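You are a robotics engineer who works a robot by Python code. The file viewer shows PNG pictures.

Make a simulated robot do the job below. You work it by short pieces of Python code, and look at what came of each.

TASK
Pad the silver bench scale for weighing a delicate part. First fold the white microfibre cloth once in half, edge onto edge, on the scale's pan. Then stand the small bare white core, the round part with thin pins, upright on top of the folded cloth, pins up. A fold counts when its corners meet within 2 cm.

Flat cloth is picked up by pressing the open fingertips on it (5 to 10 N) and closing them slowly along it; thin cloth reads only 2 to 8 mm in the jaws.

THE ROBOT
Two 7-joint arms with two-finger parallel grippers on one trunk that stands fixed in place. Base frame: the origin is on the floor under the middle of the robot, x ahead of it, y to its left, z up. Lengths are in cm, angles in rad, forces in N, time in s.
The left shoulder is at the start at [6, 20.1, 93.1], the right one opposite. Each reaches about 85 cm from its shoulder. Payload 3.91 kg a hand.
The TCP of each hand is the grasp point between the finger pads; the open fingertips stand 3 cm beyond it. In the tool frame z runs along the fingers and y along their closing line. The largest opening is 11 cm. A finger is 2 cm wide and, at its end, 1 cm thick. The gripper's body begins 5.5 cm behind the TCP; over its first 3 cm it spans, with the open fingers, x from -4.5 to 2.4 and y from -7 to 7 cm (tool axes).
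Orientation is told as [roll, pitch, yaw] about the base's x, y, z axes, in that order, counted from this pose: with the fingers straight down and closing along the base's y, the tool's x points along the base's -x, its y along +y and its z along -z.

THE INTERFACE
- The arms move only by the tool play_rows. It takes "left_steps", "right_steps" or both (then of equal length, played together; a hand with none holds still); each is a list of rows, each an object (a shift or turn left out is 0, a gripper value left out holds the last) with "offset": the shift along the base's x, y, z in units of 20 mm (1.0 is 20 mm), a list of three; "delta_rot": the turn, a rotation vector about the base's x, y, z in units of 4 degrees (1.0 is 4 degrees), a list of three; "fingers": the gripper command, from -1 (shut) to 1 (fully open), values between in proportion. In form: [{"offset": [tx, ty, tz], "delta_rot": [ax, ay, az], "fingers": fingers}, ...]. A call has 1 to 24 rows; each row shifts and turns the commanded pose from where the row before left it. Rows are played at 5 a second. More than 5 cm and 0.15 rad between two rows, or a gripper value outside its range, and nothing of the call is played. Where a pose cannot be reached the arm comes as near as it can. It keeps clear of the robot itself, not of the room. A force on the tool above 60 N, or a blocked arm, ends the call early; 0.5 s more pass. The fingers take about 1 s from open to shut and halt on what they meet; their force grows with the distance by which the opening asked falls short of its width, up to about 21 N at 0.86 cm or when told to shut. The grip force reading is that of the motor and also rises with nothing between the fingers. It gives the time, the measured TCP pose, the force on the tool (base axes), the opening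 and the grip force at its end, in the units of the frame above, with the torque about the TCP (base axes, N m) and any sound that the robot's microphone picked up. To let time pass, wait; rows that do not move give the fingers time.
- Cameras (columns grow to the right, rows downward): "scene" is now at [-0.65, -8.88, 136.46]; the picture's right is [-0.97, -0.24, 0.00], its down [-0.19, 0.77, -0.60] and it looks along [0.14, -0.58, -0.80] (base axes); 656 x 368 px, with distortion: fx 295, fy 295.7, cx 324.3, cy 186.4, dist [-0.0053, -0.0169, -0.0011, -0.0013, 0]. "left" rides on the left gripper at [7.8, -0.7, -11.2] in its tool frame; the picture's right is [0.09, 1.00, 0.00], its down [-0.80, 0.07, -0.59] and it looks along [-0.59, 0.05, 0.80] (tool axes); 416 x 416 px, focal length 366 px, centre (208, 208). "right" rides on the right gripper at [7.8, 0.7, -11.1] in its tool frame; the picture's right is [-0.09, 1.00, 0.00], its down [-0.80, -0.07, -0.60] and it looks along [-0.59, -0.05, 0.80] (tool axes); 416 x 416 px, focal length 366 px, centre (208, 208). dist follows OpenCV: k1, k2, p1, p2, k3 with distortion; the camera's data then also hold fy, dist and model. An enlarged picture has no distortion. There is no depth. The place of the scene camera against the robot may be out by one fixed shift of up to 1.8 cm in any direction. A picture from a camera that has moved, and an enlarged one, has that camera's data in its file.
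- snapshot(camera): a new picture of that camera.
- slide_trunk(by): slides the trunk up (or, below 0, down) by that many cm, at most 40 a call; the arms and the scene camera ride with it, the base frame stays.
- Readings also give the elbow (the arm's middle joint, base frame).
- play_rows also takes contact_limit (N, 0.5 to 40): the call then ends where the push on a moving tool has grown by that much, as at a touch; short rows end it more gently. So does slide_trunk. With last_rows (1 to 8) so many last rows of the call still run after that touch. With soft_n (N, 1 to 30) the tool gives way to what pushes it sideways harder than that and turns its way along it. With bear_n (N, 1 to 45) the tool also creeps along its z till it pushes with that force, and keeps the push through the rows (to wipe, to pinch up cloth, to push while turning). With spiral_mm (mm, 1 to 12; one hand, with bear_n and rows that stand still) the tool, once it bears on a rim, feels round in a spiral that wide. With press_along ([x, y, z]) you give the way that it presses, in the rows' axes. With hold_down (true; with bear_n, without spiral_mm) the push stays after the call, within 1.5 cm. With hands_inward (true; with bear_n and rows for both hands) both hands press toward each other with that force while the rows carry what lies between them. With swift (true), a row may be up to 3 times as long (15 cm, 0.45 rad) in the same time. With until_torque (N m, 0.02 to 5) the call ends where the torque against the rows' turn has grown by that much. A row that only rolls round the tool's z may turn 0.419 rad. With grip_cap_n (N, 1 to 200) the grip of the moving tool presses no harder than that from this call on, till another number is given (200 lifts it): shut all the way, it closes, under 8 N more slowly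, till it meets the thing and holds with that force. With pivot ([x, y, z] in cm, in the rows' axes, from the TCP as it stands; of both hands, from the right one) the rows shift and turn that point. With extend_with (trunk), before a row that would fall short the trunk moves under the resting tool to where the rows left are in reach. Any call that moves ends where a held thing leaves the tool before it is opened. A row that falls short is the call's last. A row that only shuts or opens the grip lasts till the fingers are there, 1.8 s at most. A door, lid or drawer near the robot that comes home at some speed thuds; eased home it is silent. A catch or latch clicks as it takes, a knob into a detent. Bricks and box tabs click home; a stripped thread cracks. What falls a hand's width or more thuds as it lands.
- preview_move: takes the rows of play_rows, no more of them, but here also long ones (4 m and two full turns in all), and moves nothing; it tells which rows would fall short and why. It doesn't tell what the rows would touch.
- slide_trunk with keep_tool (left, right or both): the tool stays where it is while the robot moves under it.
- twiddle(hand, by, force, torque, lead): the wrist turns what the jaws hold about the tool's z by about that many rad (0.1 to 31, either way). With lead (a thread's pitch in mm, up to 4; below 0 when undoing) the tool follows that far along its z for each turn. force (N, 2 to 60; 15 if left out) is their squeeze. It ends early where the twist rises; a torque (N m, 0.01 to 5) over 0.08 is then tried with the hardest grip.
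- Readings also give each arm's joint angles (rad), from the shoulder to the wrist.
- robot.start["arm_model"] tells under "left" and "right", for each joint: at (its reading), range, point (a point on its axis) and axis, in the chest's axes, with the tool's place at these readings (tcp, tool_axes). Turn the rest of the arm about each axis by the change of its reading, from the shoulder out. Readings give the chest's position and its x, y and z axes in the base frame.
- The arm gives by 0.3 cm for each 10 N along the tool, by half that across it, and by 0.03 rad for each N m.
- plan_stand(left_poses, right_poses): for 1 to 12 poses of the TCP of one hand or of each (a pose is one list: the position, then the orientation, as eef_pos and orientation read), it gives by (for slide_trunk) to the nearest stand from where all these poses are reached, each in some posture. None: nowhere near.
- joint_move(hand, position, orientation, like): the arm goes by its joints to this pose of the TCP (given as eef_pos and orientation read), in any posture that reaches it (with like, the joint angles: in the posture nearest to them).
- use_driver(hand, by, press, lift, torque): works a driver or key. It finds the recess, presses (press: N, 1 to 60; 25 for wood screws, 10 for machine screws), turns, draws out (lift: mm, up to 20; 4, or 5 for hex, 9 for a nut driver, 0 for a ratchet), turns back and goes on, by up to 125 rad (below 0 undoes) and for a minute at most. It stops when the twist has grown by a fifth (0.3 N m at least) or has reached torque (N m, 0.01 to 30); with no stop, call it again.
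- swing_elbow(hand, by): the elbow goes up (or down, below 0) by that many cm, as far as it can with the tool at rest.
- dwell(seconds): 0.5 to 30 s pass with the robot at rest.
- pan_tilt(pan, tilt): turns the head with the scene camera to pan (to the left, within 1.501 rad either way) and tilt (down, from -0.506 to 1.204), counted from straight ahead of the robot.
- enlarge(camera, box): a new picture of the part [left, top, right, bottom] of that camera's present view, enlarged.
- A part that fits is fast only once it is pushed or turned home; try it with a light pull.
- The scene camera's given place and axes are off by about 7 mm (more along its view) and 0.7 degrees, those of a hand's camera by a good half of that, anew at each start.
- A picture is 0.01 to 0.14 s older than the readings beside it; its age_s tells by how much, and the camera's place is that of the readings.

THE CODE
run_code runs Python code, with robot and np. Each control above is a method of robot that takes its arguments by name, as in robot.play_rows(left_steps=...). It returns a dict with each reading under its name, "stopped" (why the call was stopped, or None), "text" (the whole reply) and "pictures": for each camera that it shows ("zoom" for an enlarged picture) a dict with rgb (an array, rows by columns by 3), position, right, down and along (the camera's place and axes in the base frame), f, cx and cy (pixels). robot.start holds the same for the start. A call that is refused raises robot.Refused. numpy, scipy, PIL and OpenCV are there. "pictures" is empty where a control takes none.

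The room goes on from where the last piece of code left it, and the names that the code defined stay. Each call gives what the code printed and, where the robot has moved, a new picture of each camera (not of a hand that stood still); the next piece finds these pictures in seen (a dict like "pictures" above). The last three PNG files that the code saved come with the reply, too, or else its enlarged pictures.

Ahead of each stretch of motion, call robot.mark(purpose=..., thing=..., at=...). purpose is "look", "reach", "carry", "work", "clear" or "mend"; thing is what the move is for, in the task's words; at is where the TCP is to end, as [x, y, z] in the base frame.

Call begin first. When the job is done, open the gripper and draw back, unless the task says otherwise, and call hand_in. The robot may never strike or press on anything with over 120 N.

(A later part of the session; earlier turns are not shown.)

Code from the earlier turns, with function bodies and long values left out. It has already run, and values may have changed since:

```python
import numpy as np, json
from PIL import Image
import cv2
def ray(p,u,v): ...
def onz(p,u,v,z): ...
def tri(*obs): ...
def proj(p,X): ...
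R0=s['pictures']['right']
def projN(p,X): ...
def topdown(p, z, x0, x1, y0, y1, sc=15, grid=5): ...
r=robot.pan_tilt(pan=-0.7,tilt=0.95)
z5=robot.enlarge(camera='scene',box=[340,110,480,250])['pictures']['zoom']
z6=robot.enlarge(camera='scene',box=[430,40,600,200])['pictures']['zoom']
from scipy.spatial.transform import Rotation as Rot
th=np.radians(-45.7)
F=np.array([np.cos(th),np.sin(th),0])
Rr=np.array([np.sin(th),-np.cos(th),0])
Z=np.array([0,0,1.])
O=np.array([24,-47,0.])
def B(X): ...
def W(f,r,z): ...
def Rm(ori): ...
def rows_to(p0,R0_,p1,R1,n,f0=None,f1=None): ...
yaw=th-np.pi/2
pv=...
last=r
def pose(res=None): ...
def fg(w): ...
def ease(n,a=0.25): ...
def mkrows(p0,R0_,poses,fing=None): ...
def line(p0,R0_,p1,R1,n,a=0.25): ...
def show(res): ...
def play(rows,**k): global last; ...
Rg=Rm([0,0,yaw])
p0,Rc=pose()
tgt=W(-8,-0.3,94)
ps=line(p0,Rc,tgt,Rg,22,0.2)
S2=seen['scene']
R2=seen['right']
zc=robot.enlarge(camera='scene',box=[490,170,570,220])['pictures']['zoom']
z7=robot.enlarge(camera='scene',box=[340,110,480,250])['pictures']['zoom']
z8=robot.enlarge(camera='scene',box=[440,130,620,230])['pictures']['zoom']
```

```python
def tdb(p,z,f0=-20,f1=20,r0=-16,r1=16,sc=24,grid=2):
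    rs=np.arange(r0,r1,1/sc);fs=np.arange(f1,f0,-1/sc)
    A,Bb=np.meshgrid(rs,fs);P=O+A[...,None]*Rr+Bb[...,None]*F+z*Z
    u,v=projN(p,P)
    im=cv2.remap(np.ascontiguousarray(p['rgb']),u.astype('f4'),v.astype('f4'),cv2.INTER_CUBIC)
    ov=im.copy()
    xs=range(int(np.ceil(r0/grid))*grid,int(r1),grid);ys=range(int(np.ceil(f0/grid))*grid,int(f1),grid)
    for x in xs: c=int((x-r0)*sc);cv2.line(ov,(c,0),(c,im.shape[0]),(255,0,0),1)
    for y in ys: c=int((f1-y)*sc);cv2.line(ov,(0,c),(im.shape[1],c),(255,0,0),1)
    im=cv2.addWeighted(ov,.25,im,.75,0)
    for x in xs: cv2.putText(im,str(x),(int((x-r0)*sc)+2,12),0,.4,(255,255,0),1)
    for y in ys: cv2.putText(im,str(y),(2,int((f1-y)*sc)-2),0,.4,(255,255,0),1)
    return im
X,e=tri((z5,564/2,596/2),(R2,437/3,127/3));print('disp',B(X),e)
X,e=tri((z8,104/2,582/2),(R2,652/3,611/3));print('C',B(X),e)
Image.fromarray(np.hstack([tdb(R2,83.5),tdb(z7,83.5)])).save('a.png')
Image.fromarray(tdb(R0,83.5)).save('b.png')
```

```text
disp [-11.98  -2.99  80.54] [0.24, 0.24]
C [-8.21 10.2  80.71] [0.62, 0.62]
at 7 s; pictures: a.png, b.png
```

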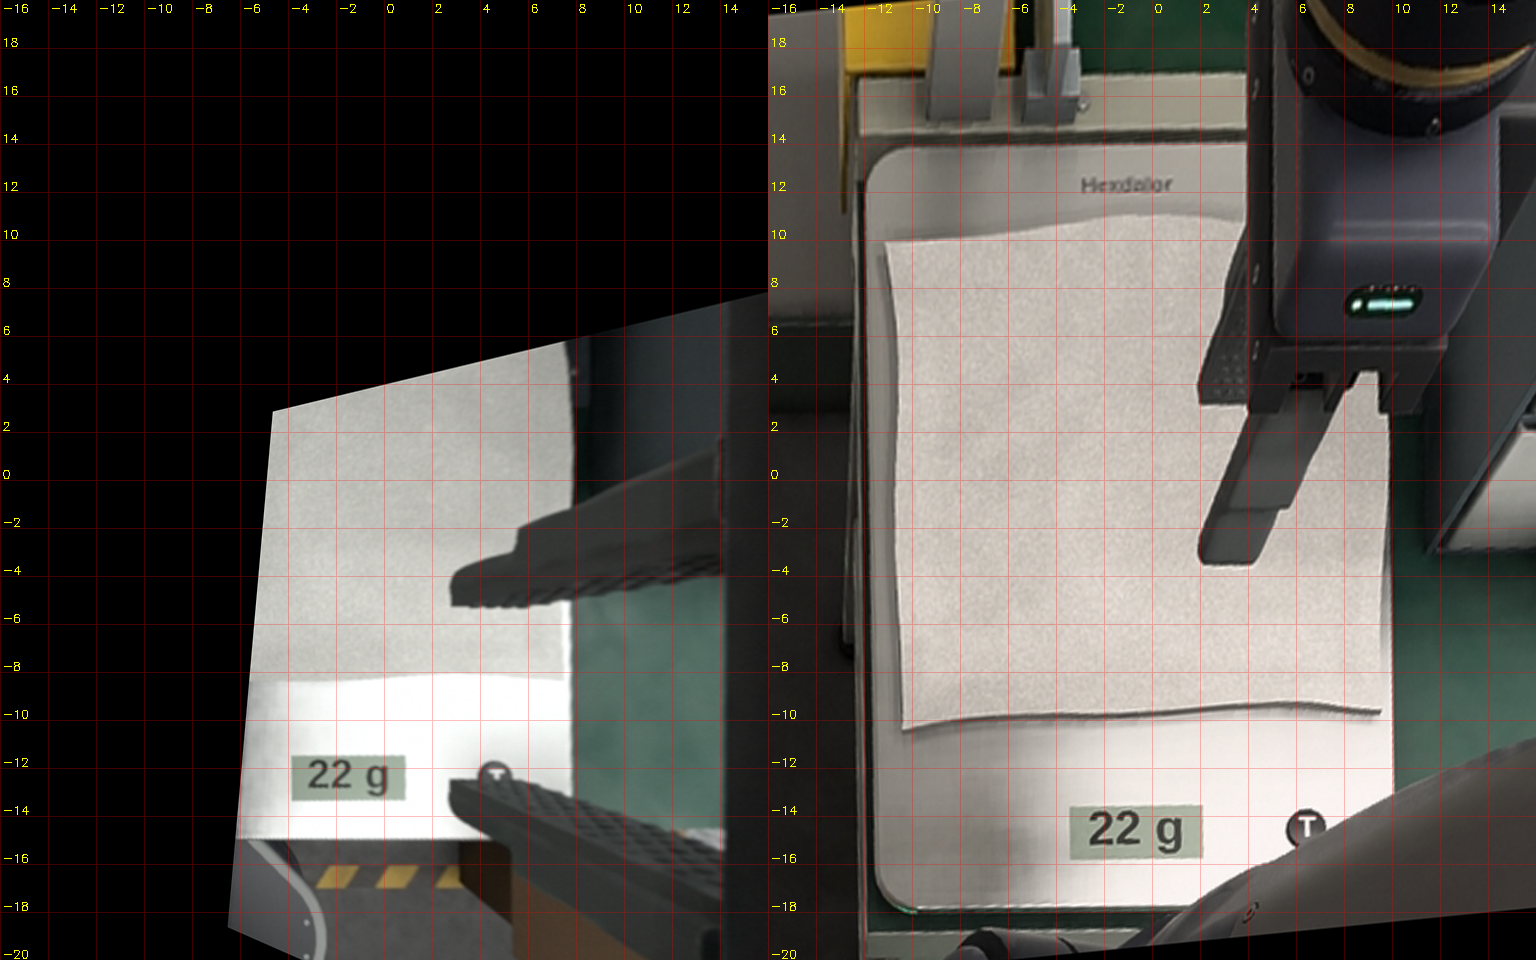

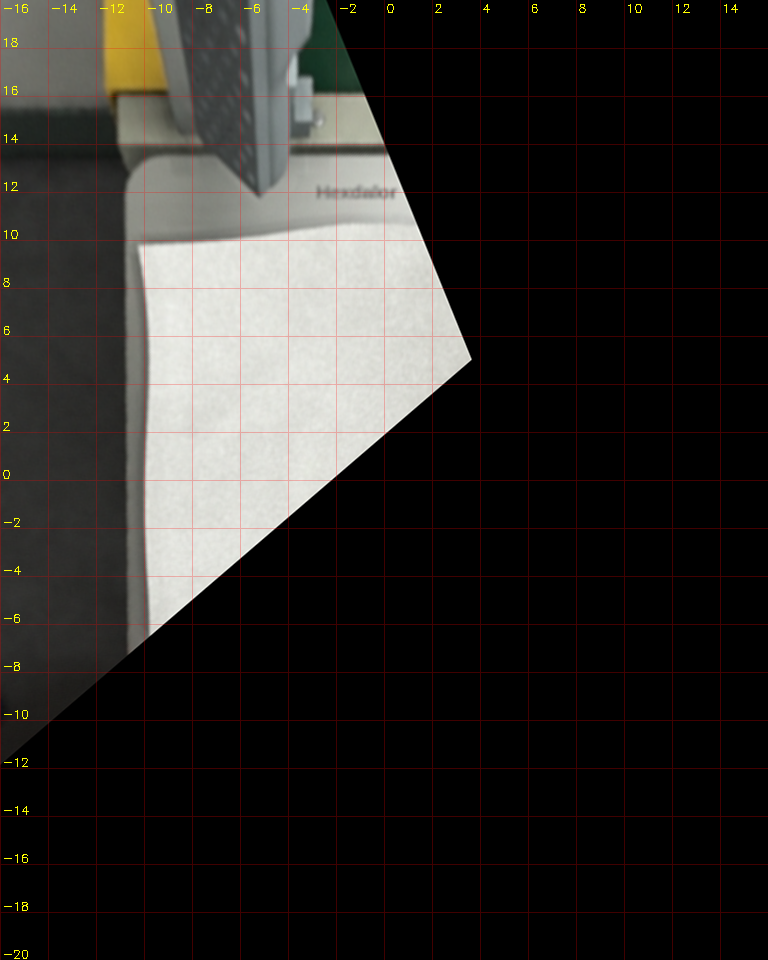

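```python
p0,Rc=pose()
tgt=W(-5.8,-0.1,86.5)
robot.mark(purpose='reach',thing='white microfibre cloth',at=list(W(-5.8,-0.1,82)))
play(mkrows(p0,Rc,line(p0,Rc,tgt,Rg,6,0.3)))
R3=last['pictures']['right'] if 'right' in last['pictures'] else robot.snapshot(camera='right')['pictures']['right']
R3=robot.snapshot(camera='right')['pictures']['right']
Image.fromarray(R3['rgb']).resize((1248,1248),Image.BICUBIC).save('c.png')
Image.fromarray(np.hstack([tdb(R2,78.8),tdb(R3,78.8)])).save('a.png')
```

```text
stopped None | t 8.5 | bench [-5.9  -0.06 86.47] pos [19.92, -42.74, 86.47] ori [-0.003, -0.001, -2.368] F [0.3, -0.1, -1.1] T [0.01, -0.01, 0.01] w 4.49 ff 0.1
 q [0.826, -0.215, -0.035, 2.187, -0.293, 0.923, 1.658] elbow [0.99, -26.64, 125.92] chest [0.1, -0.02, 93.07]
  > right joints allow a turn about the tool's z of: [1.396, -5.585]
at 8 s; pictures: scene, right, c.png, a.png
```

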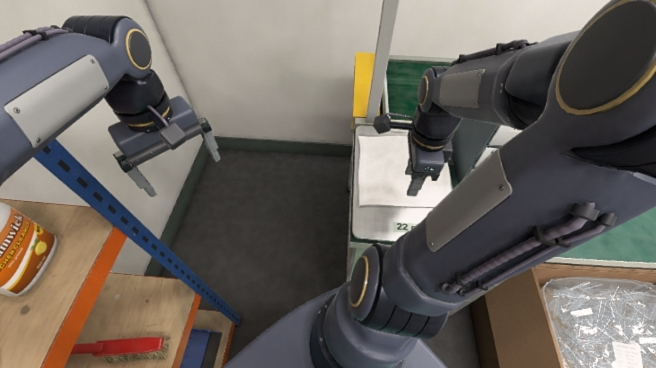

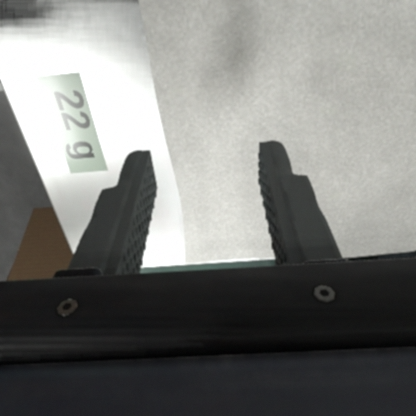

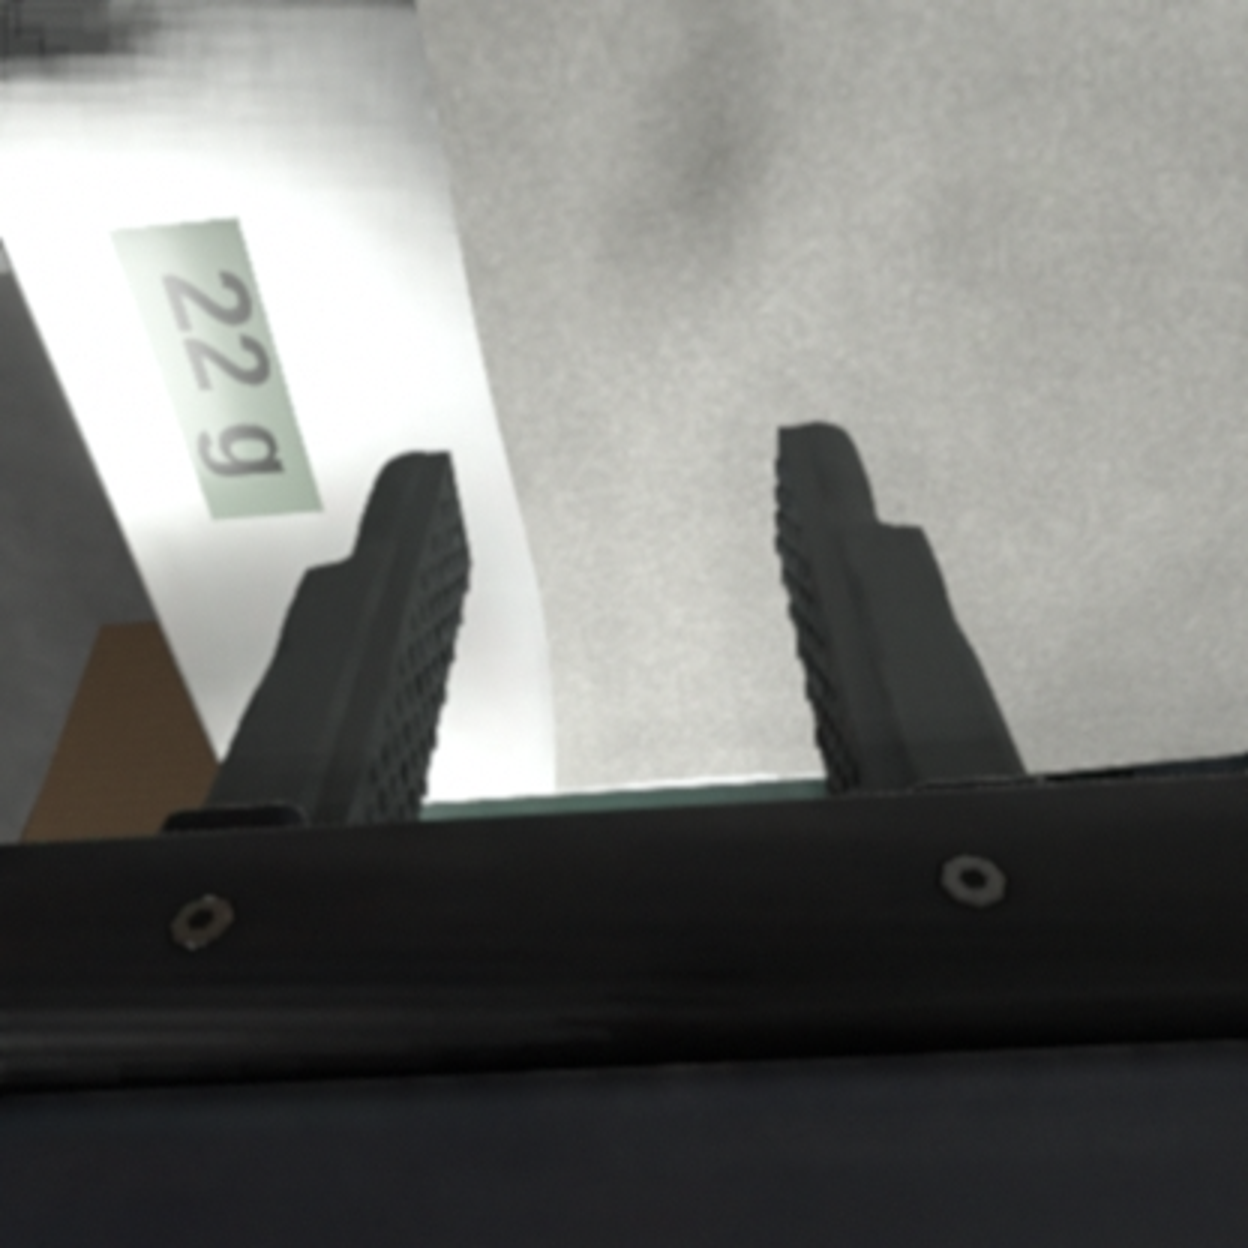

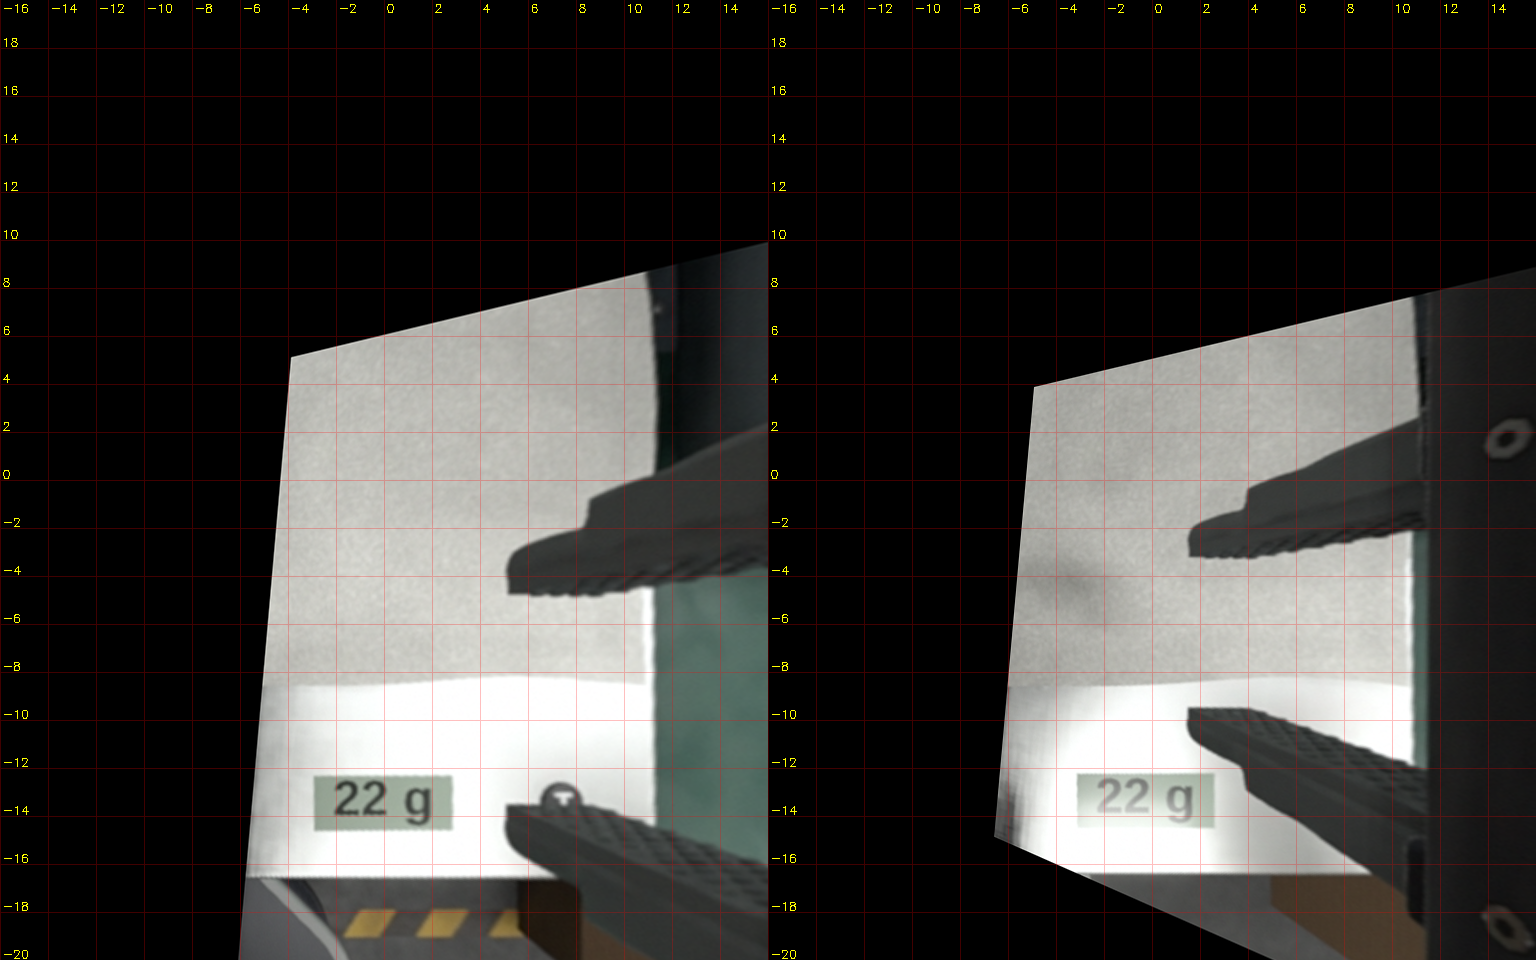

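```python
for a,b in [((437,127),(238,218)),((338,135),(111,231)),((480,369),(323,512)),((393,376),(213,519))]:
    X,e=tri((R2,a[0]/3,a[1]/3),(R3,b[0]/3,b[1]/3));print(B(X),e)
p,R=pose()
for y in(-2.245,2.245):
    for x in (1,-1):
        print(x,y,proj(R3,p+R@np.array([x,y,3]))*3)
for uv in [(447,453),(780,430),(470,560)]:
    print(B(onz(R3,uv[0]/3,uv[1]/3,83.47)))
print(B(p))
```

```text
[-12.43  -2.85  78.12] [0.09, 0.09]
[-14.72  -2.86  78.14] [0.07, 0.07]
[-12.45   3.13  78.03] [0.08, 0.08]
[-14.76   3.09  78.09] [0.1, 0.1]
1 -2.245 [462.37 436.44]
-1 -2.245 [485.25 553.72]
1 2.245 [776.93 410.91]
-1 2.245 [777.88 531.72]
[-8.42 -0.81 83.47]
[-3.62 -0.76 83.47]
[-8.41  1.05 83.47]
[-5.9  -0.06 86.47]
at 8 s; pictures: none, as the robot has not moved
```

```python
p0,Rc=pose()
ps=line(p0,Rc,W(-5.5,-0.15,82.4),Rg,4,0.3)
ps+= [(W(-5.5,-0.15,82.4-0.25*(i+1)),Rg) for i in range(8)]
play(mkrows(p0,Rc,ps),contact_limit=4)
```

```text
stopped stopped in row 11 (right hand): the force on the tool changed by as much as was asked; the commanded pose now lies on the row's line, as far along as the tool got | t 12.1 | bench [-5.41 -0.27 81.31] pos [20.42, -42.94, 81.31] ori [0.001, 0.002, -2.369] F [-0.8, -0.3, 2.8] T [-0.02, 0.03, -0.02] w 4.49 ff 0.0
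 q [0.846, -0.072, -0.063, 2.248, -0.333, 0.709, 1.686] elbow [4.36, -30.11, 125.45] chest [0.1, -0.02, 93.07]
  > right joints allow a turn about the tool's z of: [1.222, -4.712]
  > stopped in row 11 (right hand): the force on the tool changed by as much as was asked; the commanded pose now lies on the row's line, as far along as the tool got
at 12 s; pictures: scene, right
```

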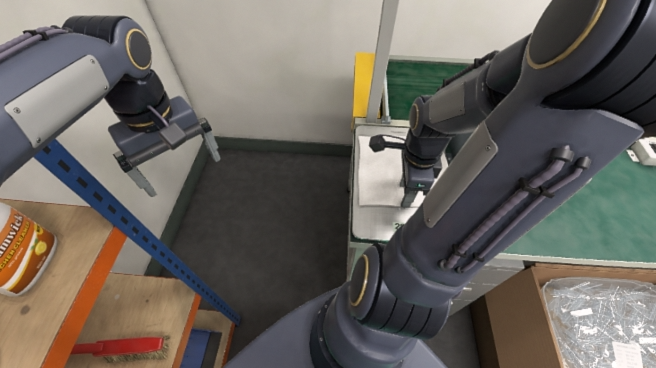

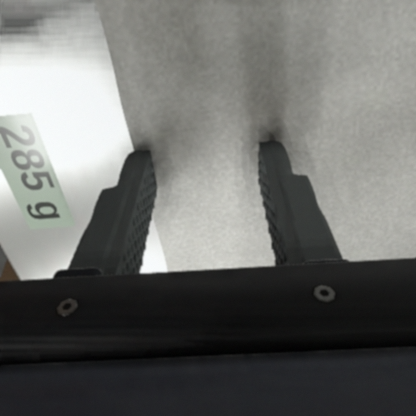

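```python
robot.mark(purpose='work',thing='white microfibre cloth',at=last['right_eef_pos'])
rows=[{'fingers':fg(4.5)}]*2+[{'fingers':fg(4.5*(1-(i+1)/12))} for i in range(12)]+[{'fingers':-1.0}]*2
play(rows,bear_n=7)
def look(box=(340,110,480,250)):
    global zs,Rh
    zs=robot.enlarge(camera='scene',box=list(box))['pictures']['zoom']
    Rh=robot.snapshot(camera='right')['pictures']['right']
    Image.fromarray(zs['rgb']).resize((1312,746),Image.BICUBIC).save('a.png')
    Image.fromarray(Rh['rgb']).resize((832,832),Image.BICUBIC).save('c.png')
look()
```

```text
stopped None | t 16.9 | bench [-5.45 -0.22 81.12] pos [20.35, -42.94, 81.12] ori [0.007, -0.004, -2.364] F [0.0, -0.7, 8.1] T [0.0, -0.05, 0.03] w 0.47 ff 20.7
 q [0.845, -0.07, -0.063, 2.253, -0.344, 0.7, 1.693] elbow [4.36, -30.11, 125.45] chest [0.1, 0.0, 93.07]
  > right joints allow a turn about the tool's z of: [1.222, -4.712]
at 17 s; pictures: scene, right, a.png, c.png
```

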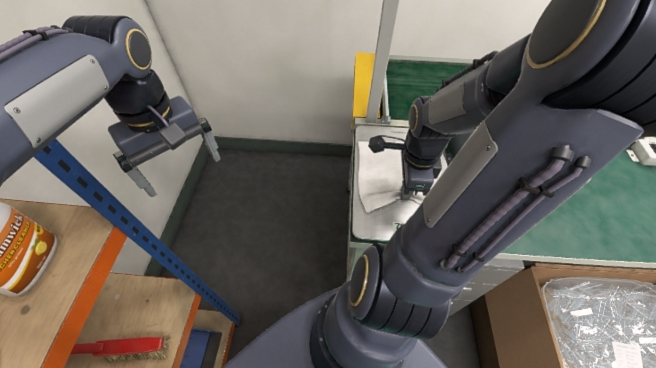

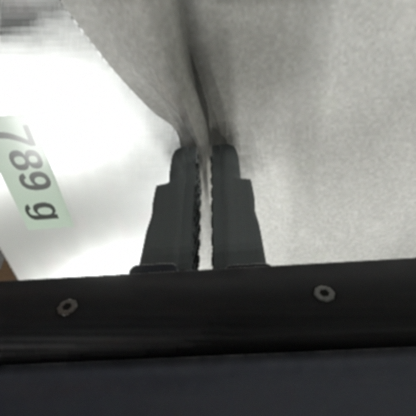

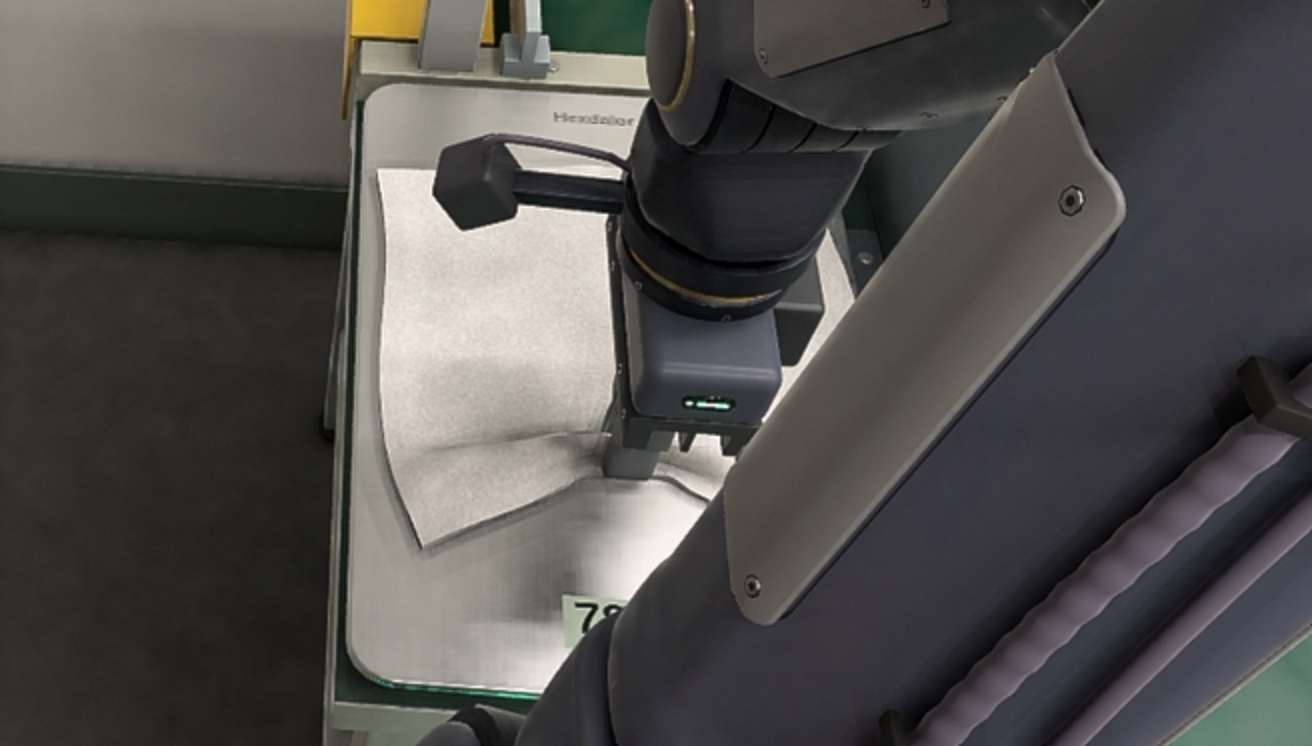

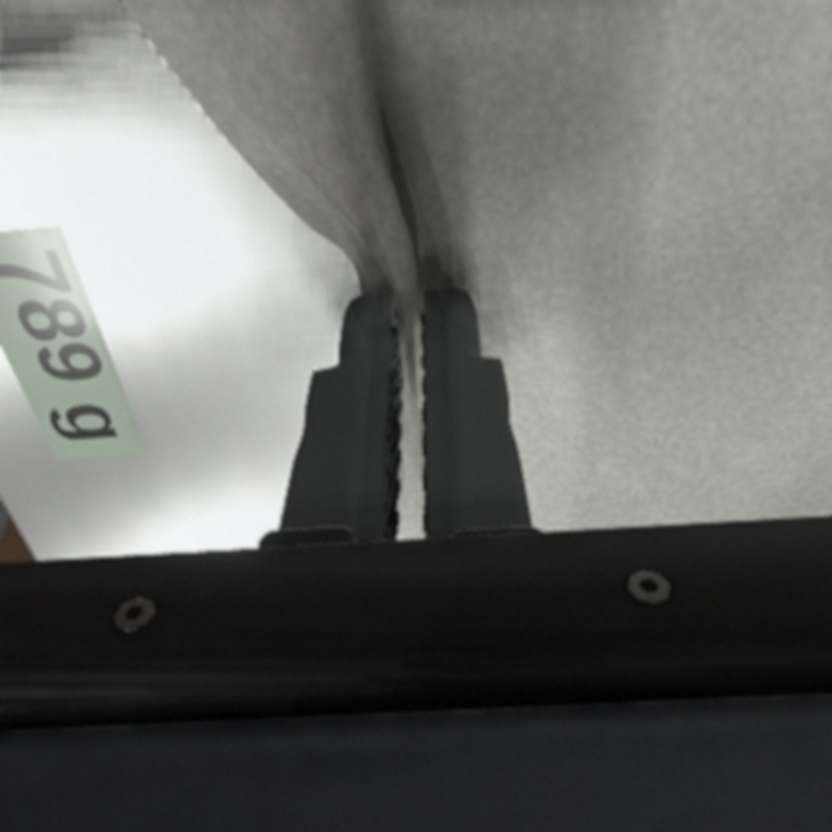

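```python
from scipy.optimize import least_squares
corr=0.12*F-0.25*Rr
pts=[((-13.55,-3.45),W(-12.43,-2.85,78.1)+corr),((-15.8,-3.45),W(-14.72,-2.86,78.1)+corr),((-13.55,2.05),W(-12.45,3.1,78.1)+corr),((-15.8,2.05),W(-14.75,3.1,78.1)+corr),
     ((-9.68,9.55),onz(R2,652/3,611/3,78.35)+corr),((9.9,-11.15),onz(R0,141,175,78.35)-np.array([.25,0,0])+np.array([0,.12,0])),
     ((3.15,1.95),W(-8.31+2.245,-0.36-0.95,91.04))]
obs=[(proj(z7,W(f,r_,83.5)),X) for (f,r_),X in pts]
def cal(p,x=None):
    x=xc if x is None else x
    q=dict(p);Rx=Rot.from_rotvec(x[3:]).as_matrix()
    q['position']=np.array(p['position'])+x[:3]
    for k in('right','down','along'): q[k]=Rx@np.array(p[k])
    return q
def res(x): return np.r_[np.concatenate([(proj(cal(z7,x),X)-uv)/2 for uv,X in obs]),x[:3]/1.2,x[3:]/0.012]
o=least_squares(res,np.zeros(6));xc=o.x;print(xc,np.degrees(xc[3:]),o.fun)
for X in [p_[1] for p_ in pts]: print(B(X))
Image.fromarray(np.hstack([tdb(cal(z5),78.35),tdb(cal(zs),78.35)])).save('a.png')
```

```text
[-0.33  0.94 -1.42  0.    0.   -0.  ] [ 0.08  0.02 -0.05] [-0.21 -0.   -0.29 -0.71  0.06  0.09  0.   -0.56  0.89  0.17 -0.3  -0.2
 -0.22  1.23 -0.28  0.79 -1.19  0.12  0.04 -0.08]
[-12.31  -3.1   78.1 ]
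[-14.6   -3.11  78.1 ]
[-12.33   2.85  78.1 ]
[-14.63   2.85  78.1 ]
[-8.35 10.93 78.35]
[ 12.67 -11.4   78.35]
[-6.06 -1.31 91.04]
at 17 s; pictures: a.png
```

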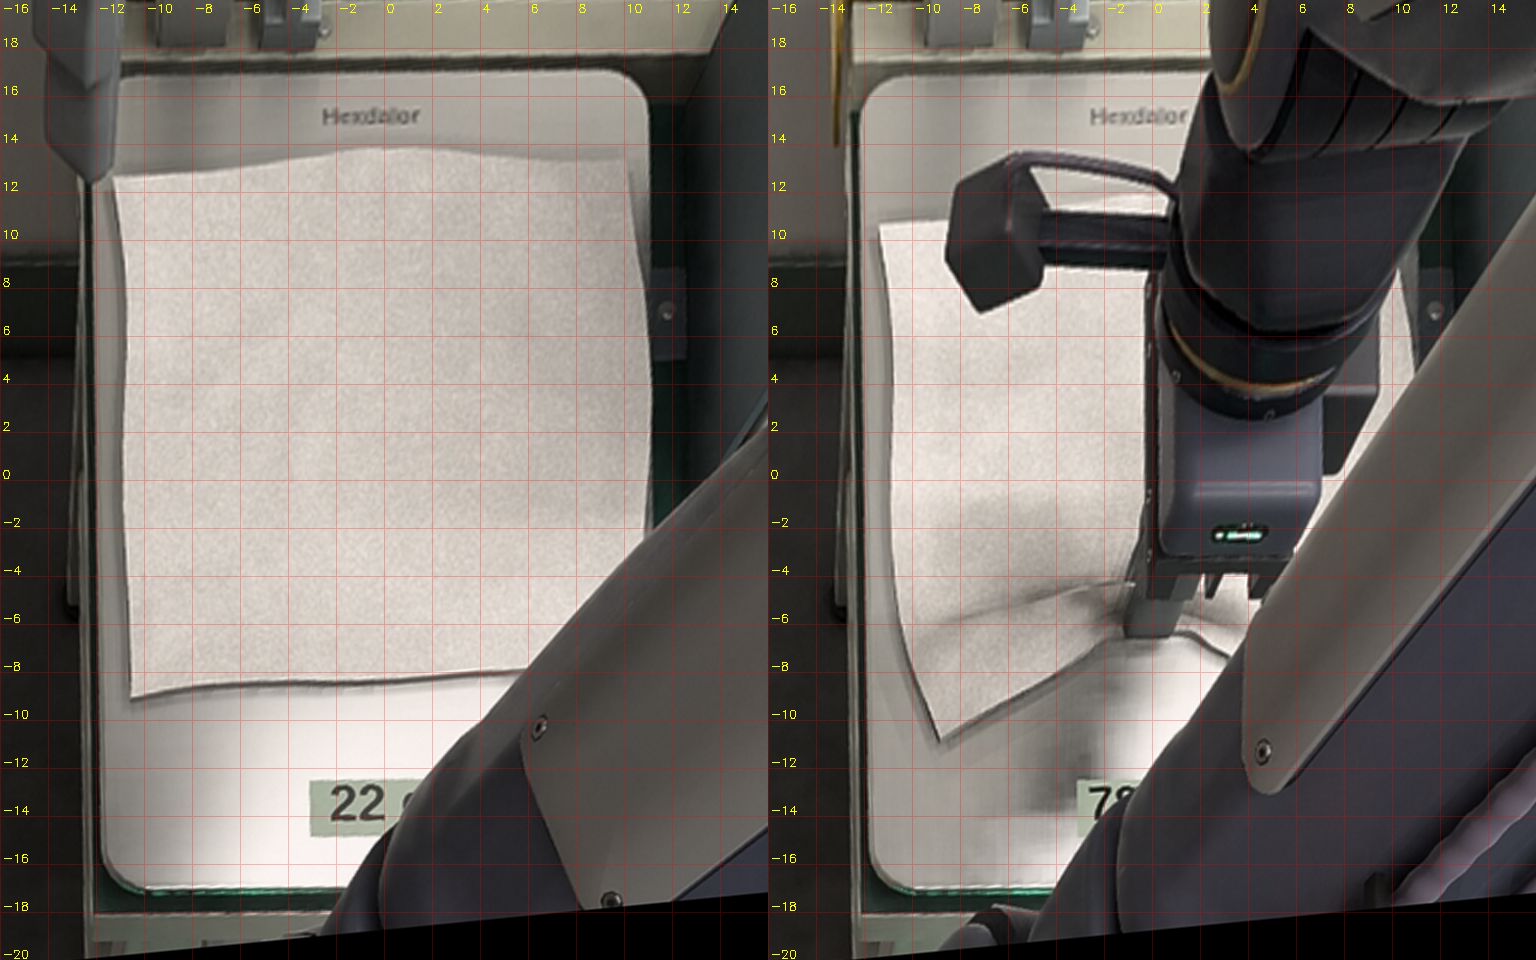

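```python
zp=robot.enlarge(camera='scene',box=[340,0,450,140])['pictures']['zoom']
Image.fromarray(zp['rgb']).resize((1312,746),Image.BICUBIC).save('a.png')
im=cv2.resize(zp['rgb'],(1312,746),interpolation=cv2.INTER_CUBIC)
for r_ in(-8.2,-4.2):
  for z in range(80,125,5):
    u,v=proj(cal(zp),W(17,r_,z))*2
    cv2.circle(im,(int(u),int(v)),3,(255,0,0),-1);cv2.putText(im,str(z),(int(u)+5,int(v)),0,.4,(255,0,0))
Image.fromarray(im).save('a.png')
Image.fromarray(S2['rgb'][0:140,320:480]).resize((960,840),Image.BICUBIC).save('b.png')
```

```text
at 17 s; pictures: a.png, b.png
```

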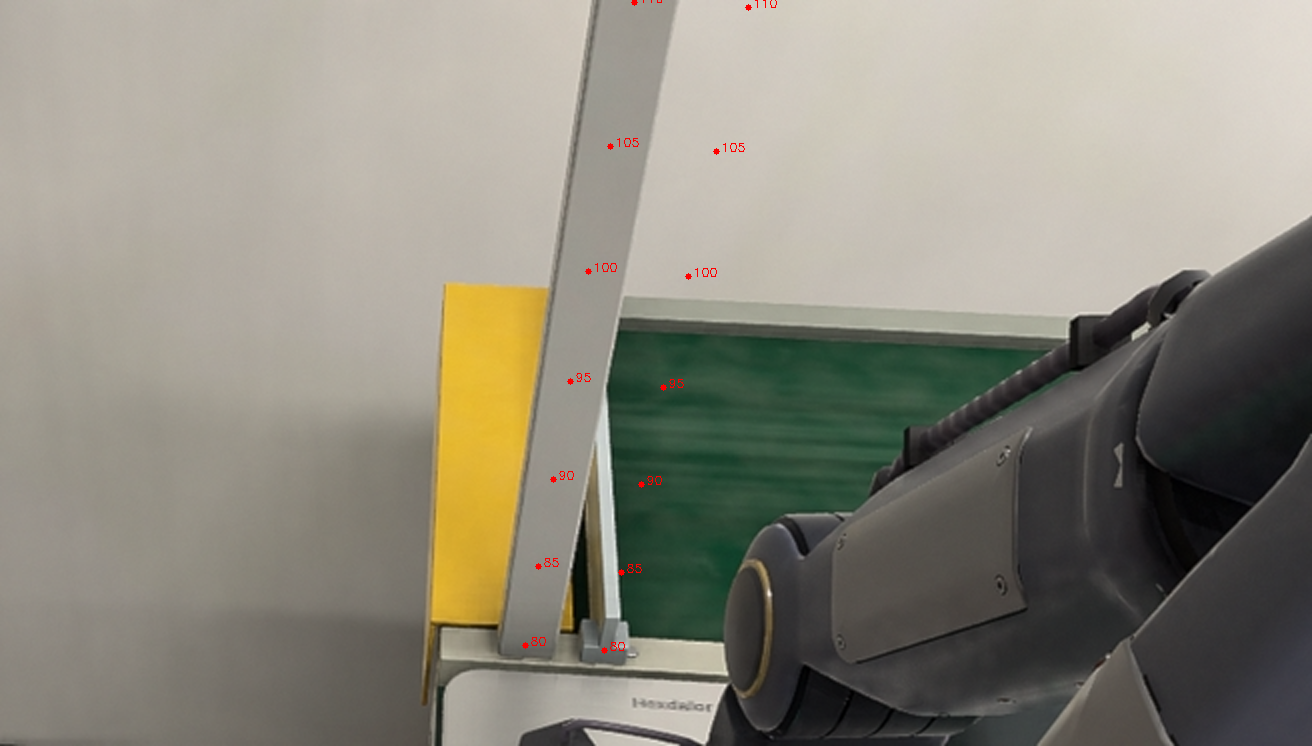

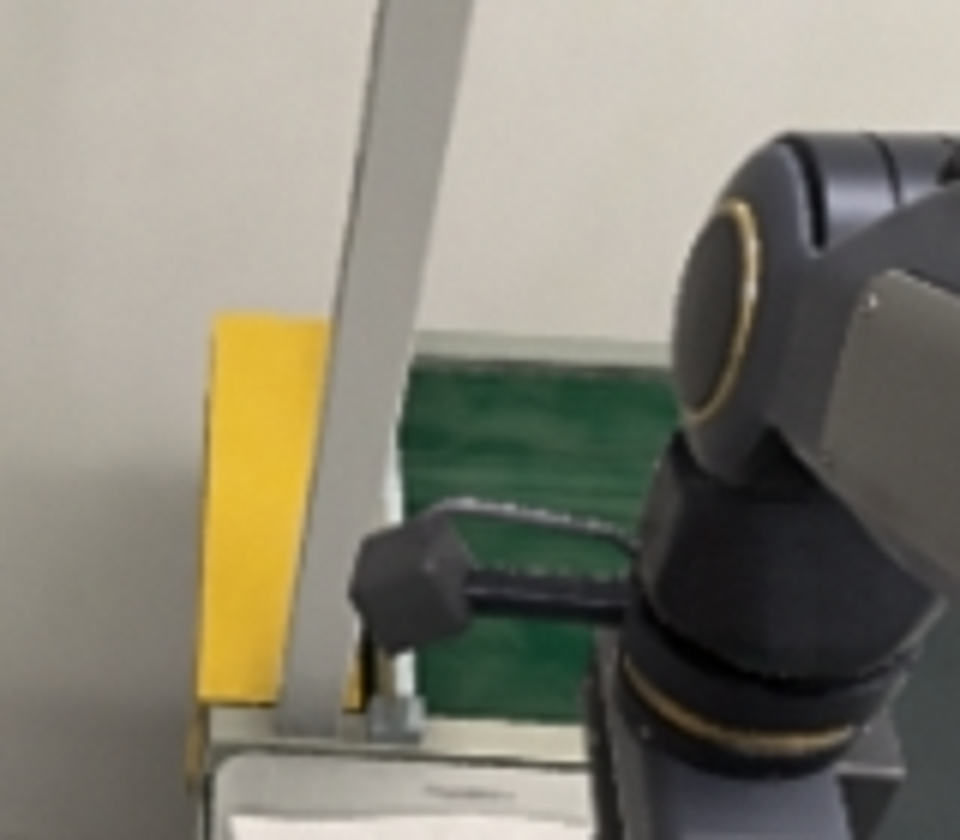

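```python
def tip_pose(f,r_,z,lean,yawd=0):
    # lean>0: wrist leans forward (+f)
    R=Rot.from_rotvec(-Rr*np.radians(lean)).as_matrix()
    R=R@Rot.from_rotvec(Z*np.radians(yawd)).as_matrix()@Rg
    if (-R[:,2])@F*lean<0:
        R=Rot.from_rotvec(Rr*np.radians(lean)).as_matrix()@Rot.from_rotvec(Z*np.radians(yawd)).as_matrix()@Rg
    return W(f,r_,z)-3*R[:,2],R
def arc(a):
    a=np.radians(a);t=a/np.pi
    return tip_pose(0.3-5.75*np.cos(a),-0.22-0.45*t,78.2+6.2*np.sin(a)+1.2*t,25*min(1,t*1.3))
robot.mark(purpose='work',thing='white microfibre cloth',at=list(arc(180)[0]))
p0,Rc=pose()
ps=[arc(110*t) for t in ease(12,0.2)]
print(robot.preview_move(right_steps=mkrows(p0,Rc,ps+[arc(a) for a in (130,150,180)]))['text'])
play(mkrows(p0-np.array([0,0,.2]),Rc,ps))
look()
```

```text
every row is in reach
stopped None | t 19.8 | bench [ 3.39 -0.56 87.61] pos [26.77, -49.04, 87.61] ori [-0.351, 0.002, -2.375] F [0.2, 0.8, 0.1] T [-0.04, -0.07, 0.01] w 0.49 ff 21.0
 q [0.792, 0.211, -0.031, 1.635, -0.234, 1.398, 1.646] elbow [11.3, -36.18, 122.26] chest [0.14, -0.06, 93.07]
  > right joints allow a turn about the tool's z of: [1.396, -4.712]
at 20 s; pictures: scene, right, a.png, c.png
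```

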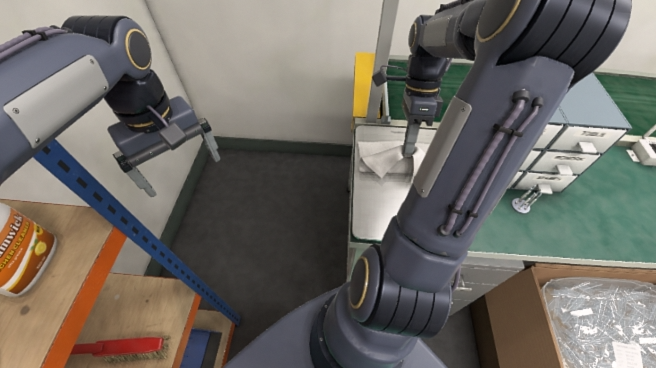

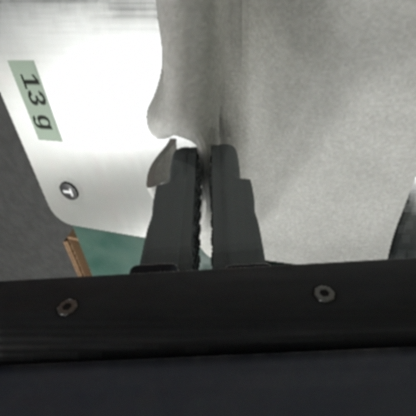

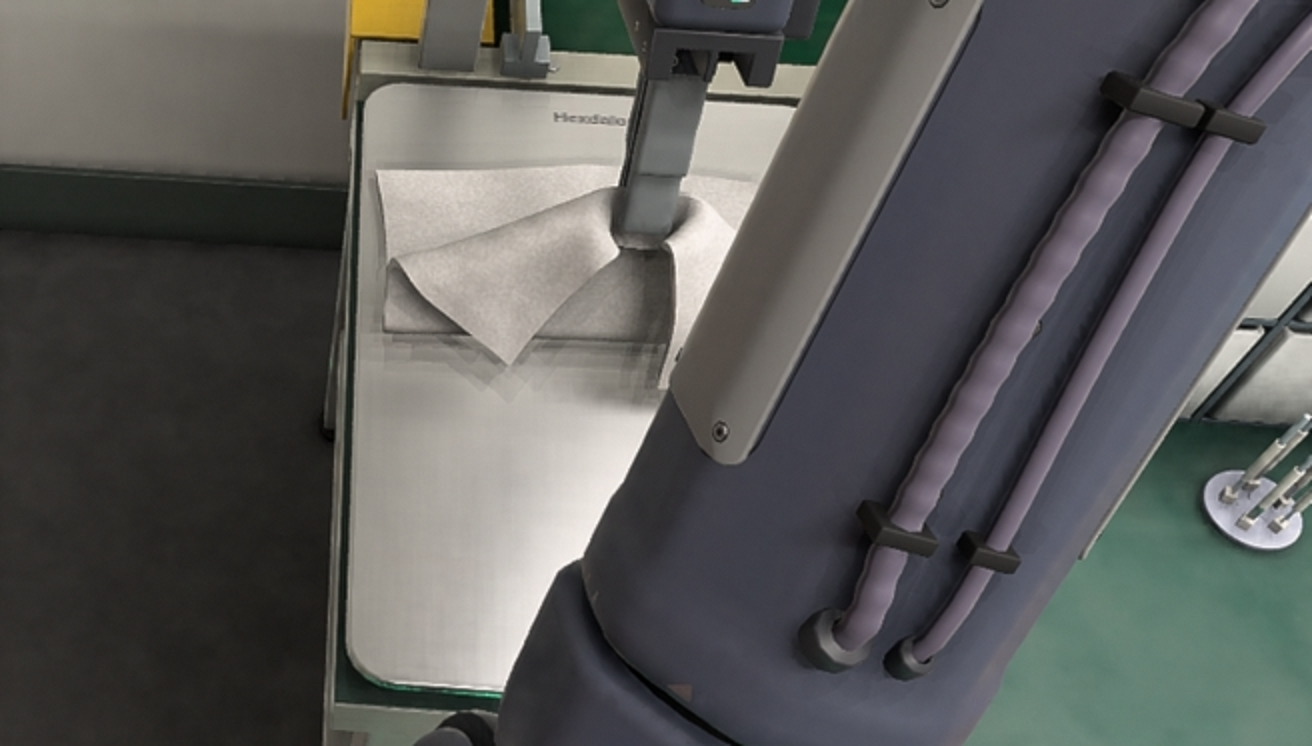

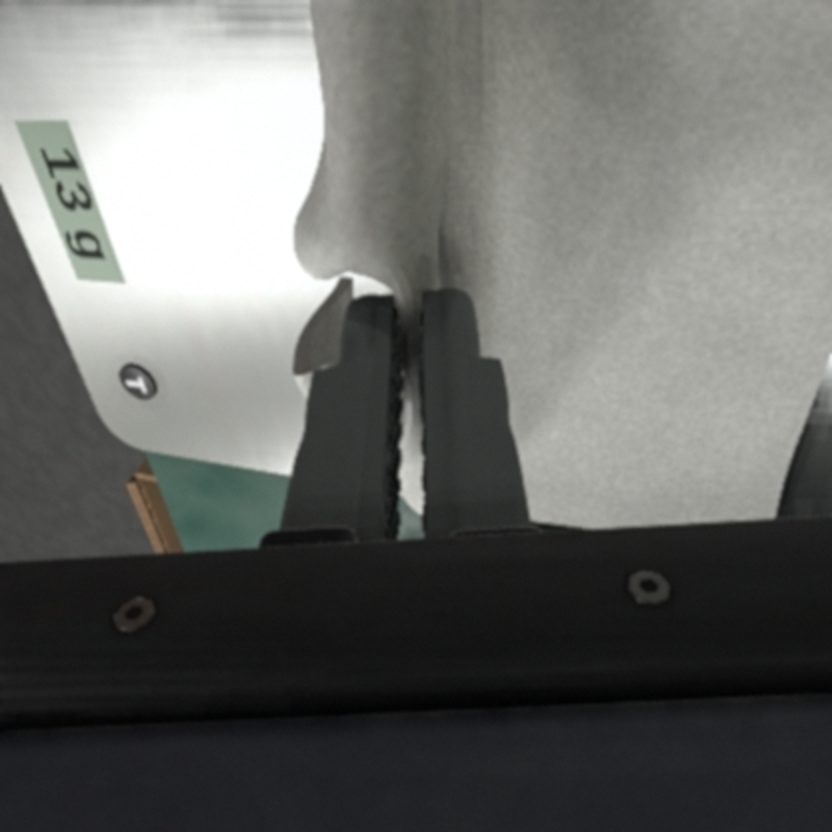

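```python
def arc2(a):
    a=np.radians(a);t=a/np.pi
    return tip_pose(0.3-5.75*np.cos(a)+0.6*max(0,(t-0.61)/0.39),-0.22-0.45*t,78.2+6.2*np.sin(a)+1.5*t,min(26,25*t*1.3))
p0,Rc=pose()
ps=[arc2(110+70*t) for t in ease(9,0.25)]
play(mkrows(p0,Rc,ps))
look()
```

```text
stopped None | t 23.4 | bench [ 7.83 -0.59 82.26] pos [29.89, -52.19, 82.26] ori [-0.454, 0.0, -2.368] F [0.0, 0.7, -0.4] T [-0.03, -0.04, -0.02] w 0.49 ff 21.3
 q [0.805, 0.468, -0.049, 1.417, -0.22, 1.456, 1.62] elbow [16.61, -40.83, 117.53] chest [0.16, -0.07, 93.07]
  > right joints allow a turn about the tool's z of: [1.571, -5.236]
at 23 s; pictures: scene, right, a.png, c.png
```

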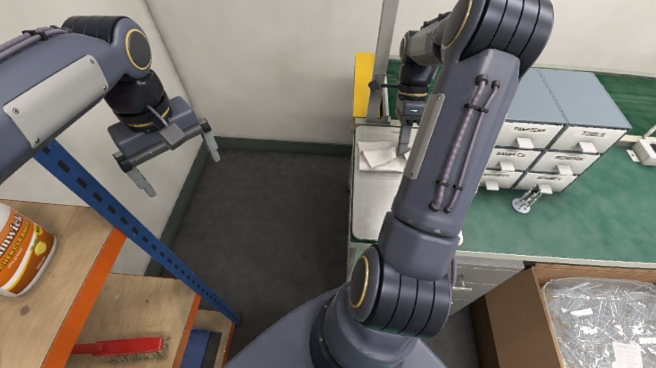

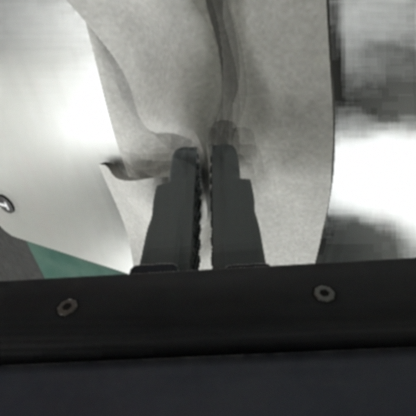

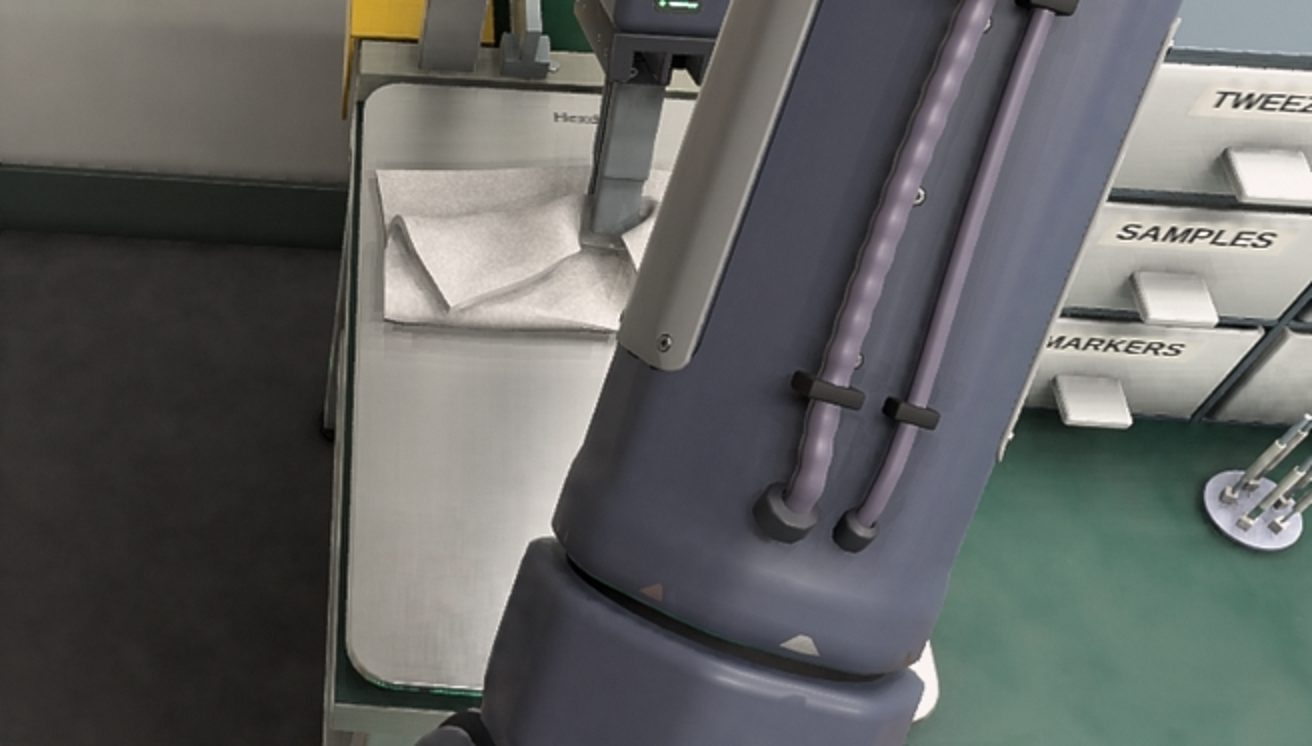

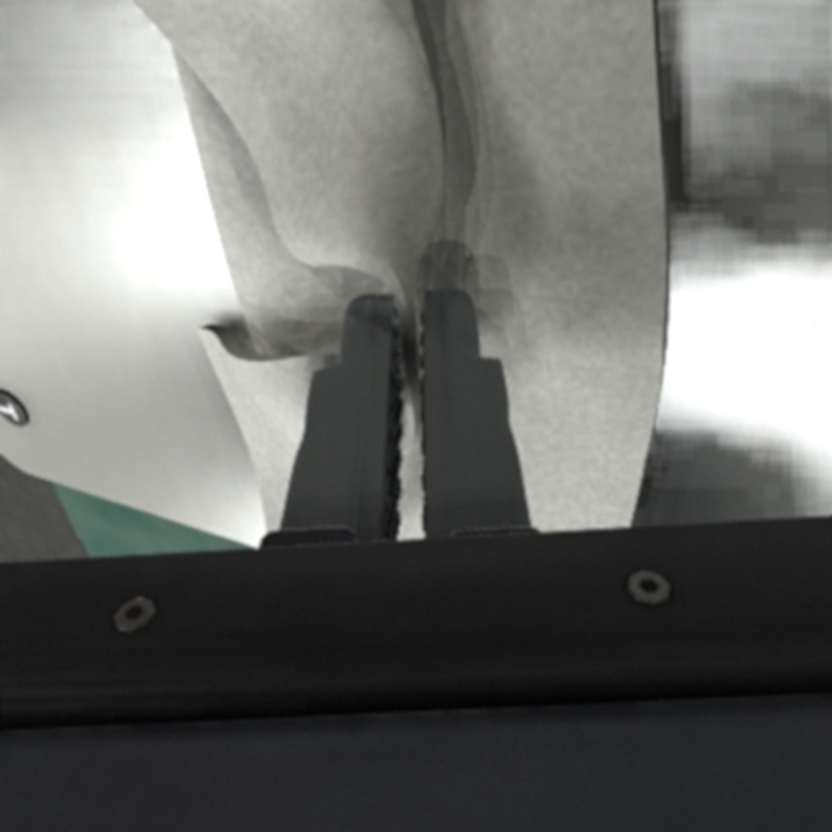

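```python
p0,Rc=pose()
ps=[tip_pose(6.6+0.3*t,-0.62,79.6+0.9*t,26-4*t) for t in (0.15,0.4,0.7,1)]
fi=[fg(w) for w in (1.0,2.0,3.0,4.0)]
e=tip_pose(6.5,-0.62,87,0)
ps+=line(*ps[-1],*e,7,0.25); fi+=[fg(4.0)]*7
robot.mark(purpose='clear',thing='white microfibre cloth',at=list(e[0]))
play(mkrows(p0,Rc,ps,fi))
look()
```

```text
stopped None | t 26.1 | bench [ 6.53 -0.57 90.11] pos [28.97, -51.27, 90.11] ori [0.003, -0.006, -2.368] F [-0.4, -1.3, 0.7] T [-0.01, -0.01, -0.02] w 3.98 ff 0.1
 q [0.749, 0.059, -0.04, 1.724, -0.274, 1.117, 1.672] elbow [7.47, -33.04, 124.24] chest [0.14, -0.05, 93.07]
  > right joints allow a turn about the tool's z of: [1.222, -4.712]
at 26 s; pictures: scene, right, a.png, c.png
```

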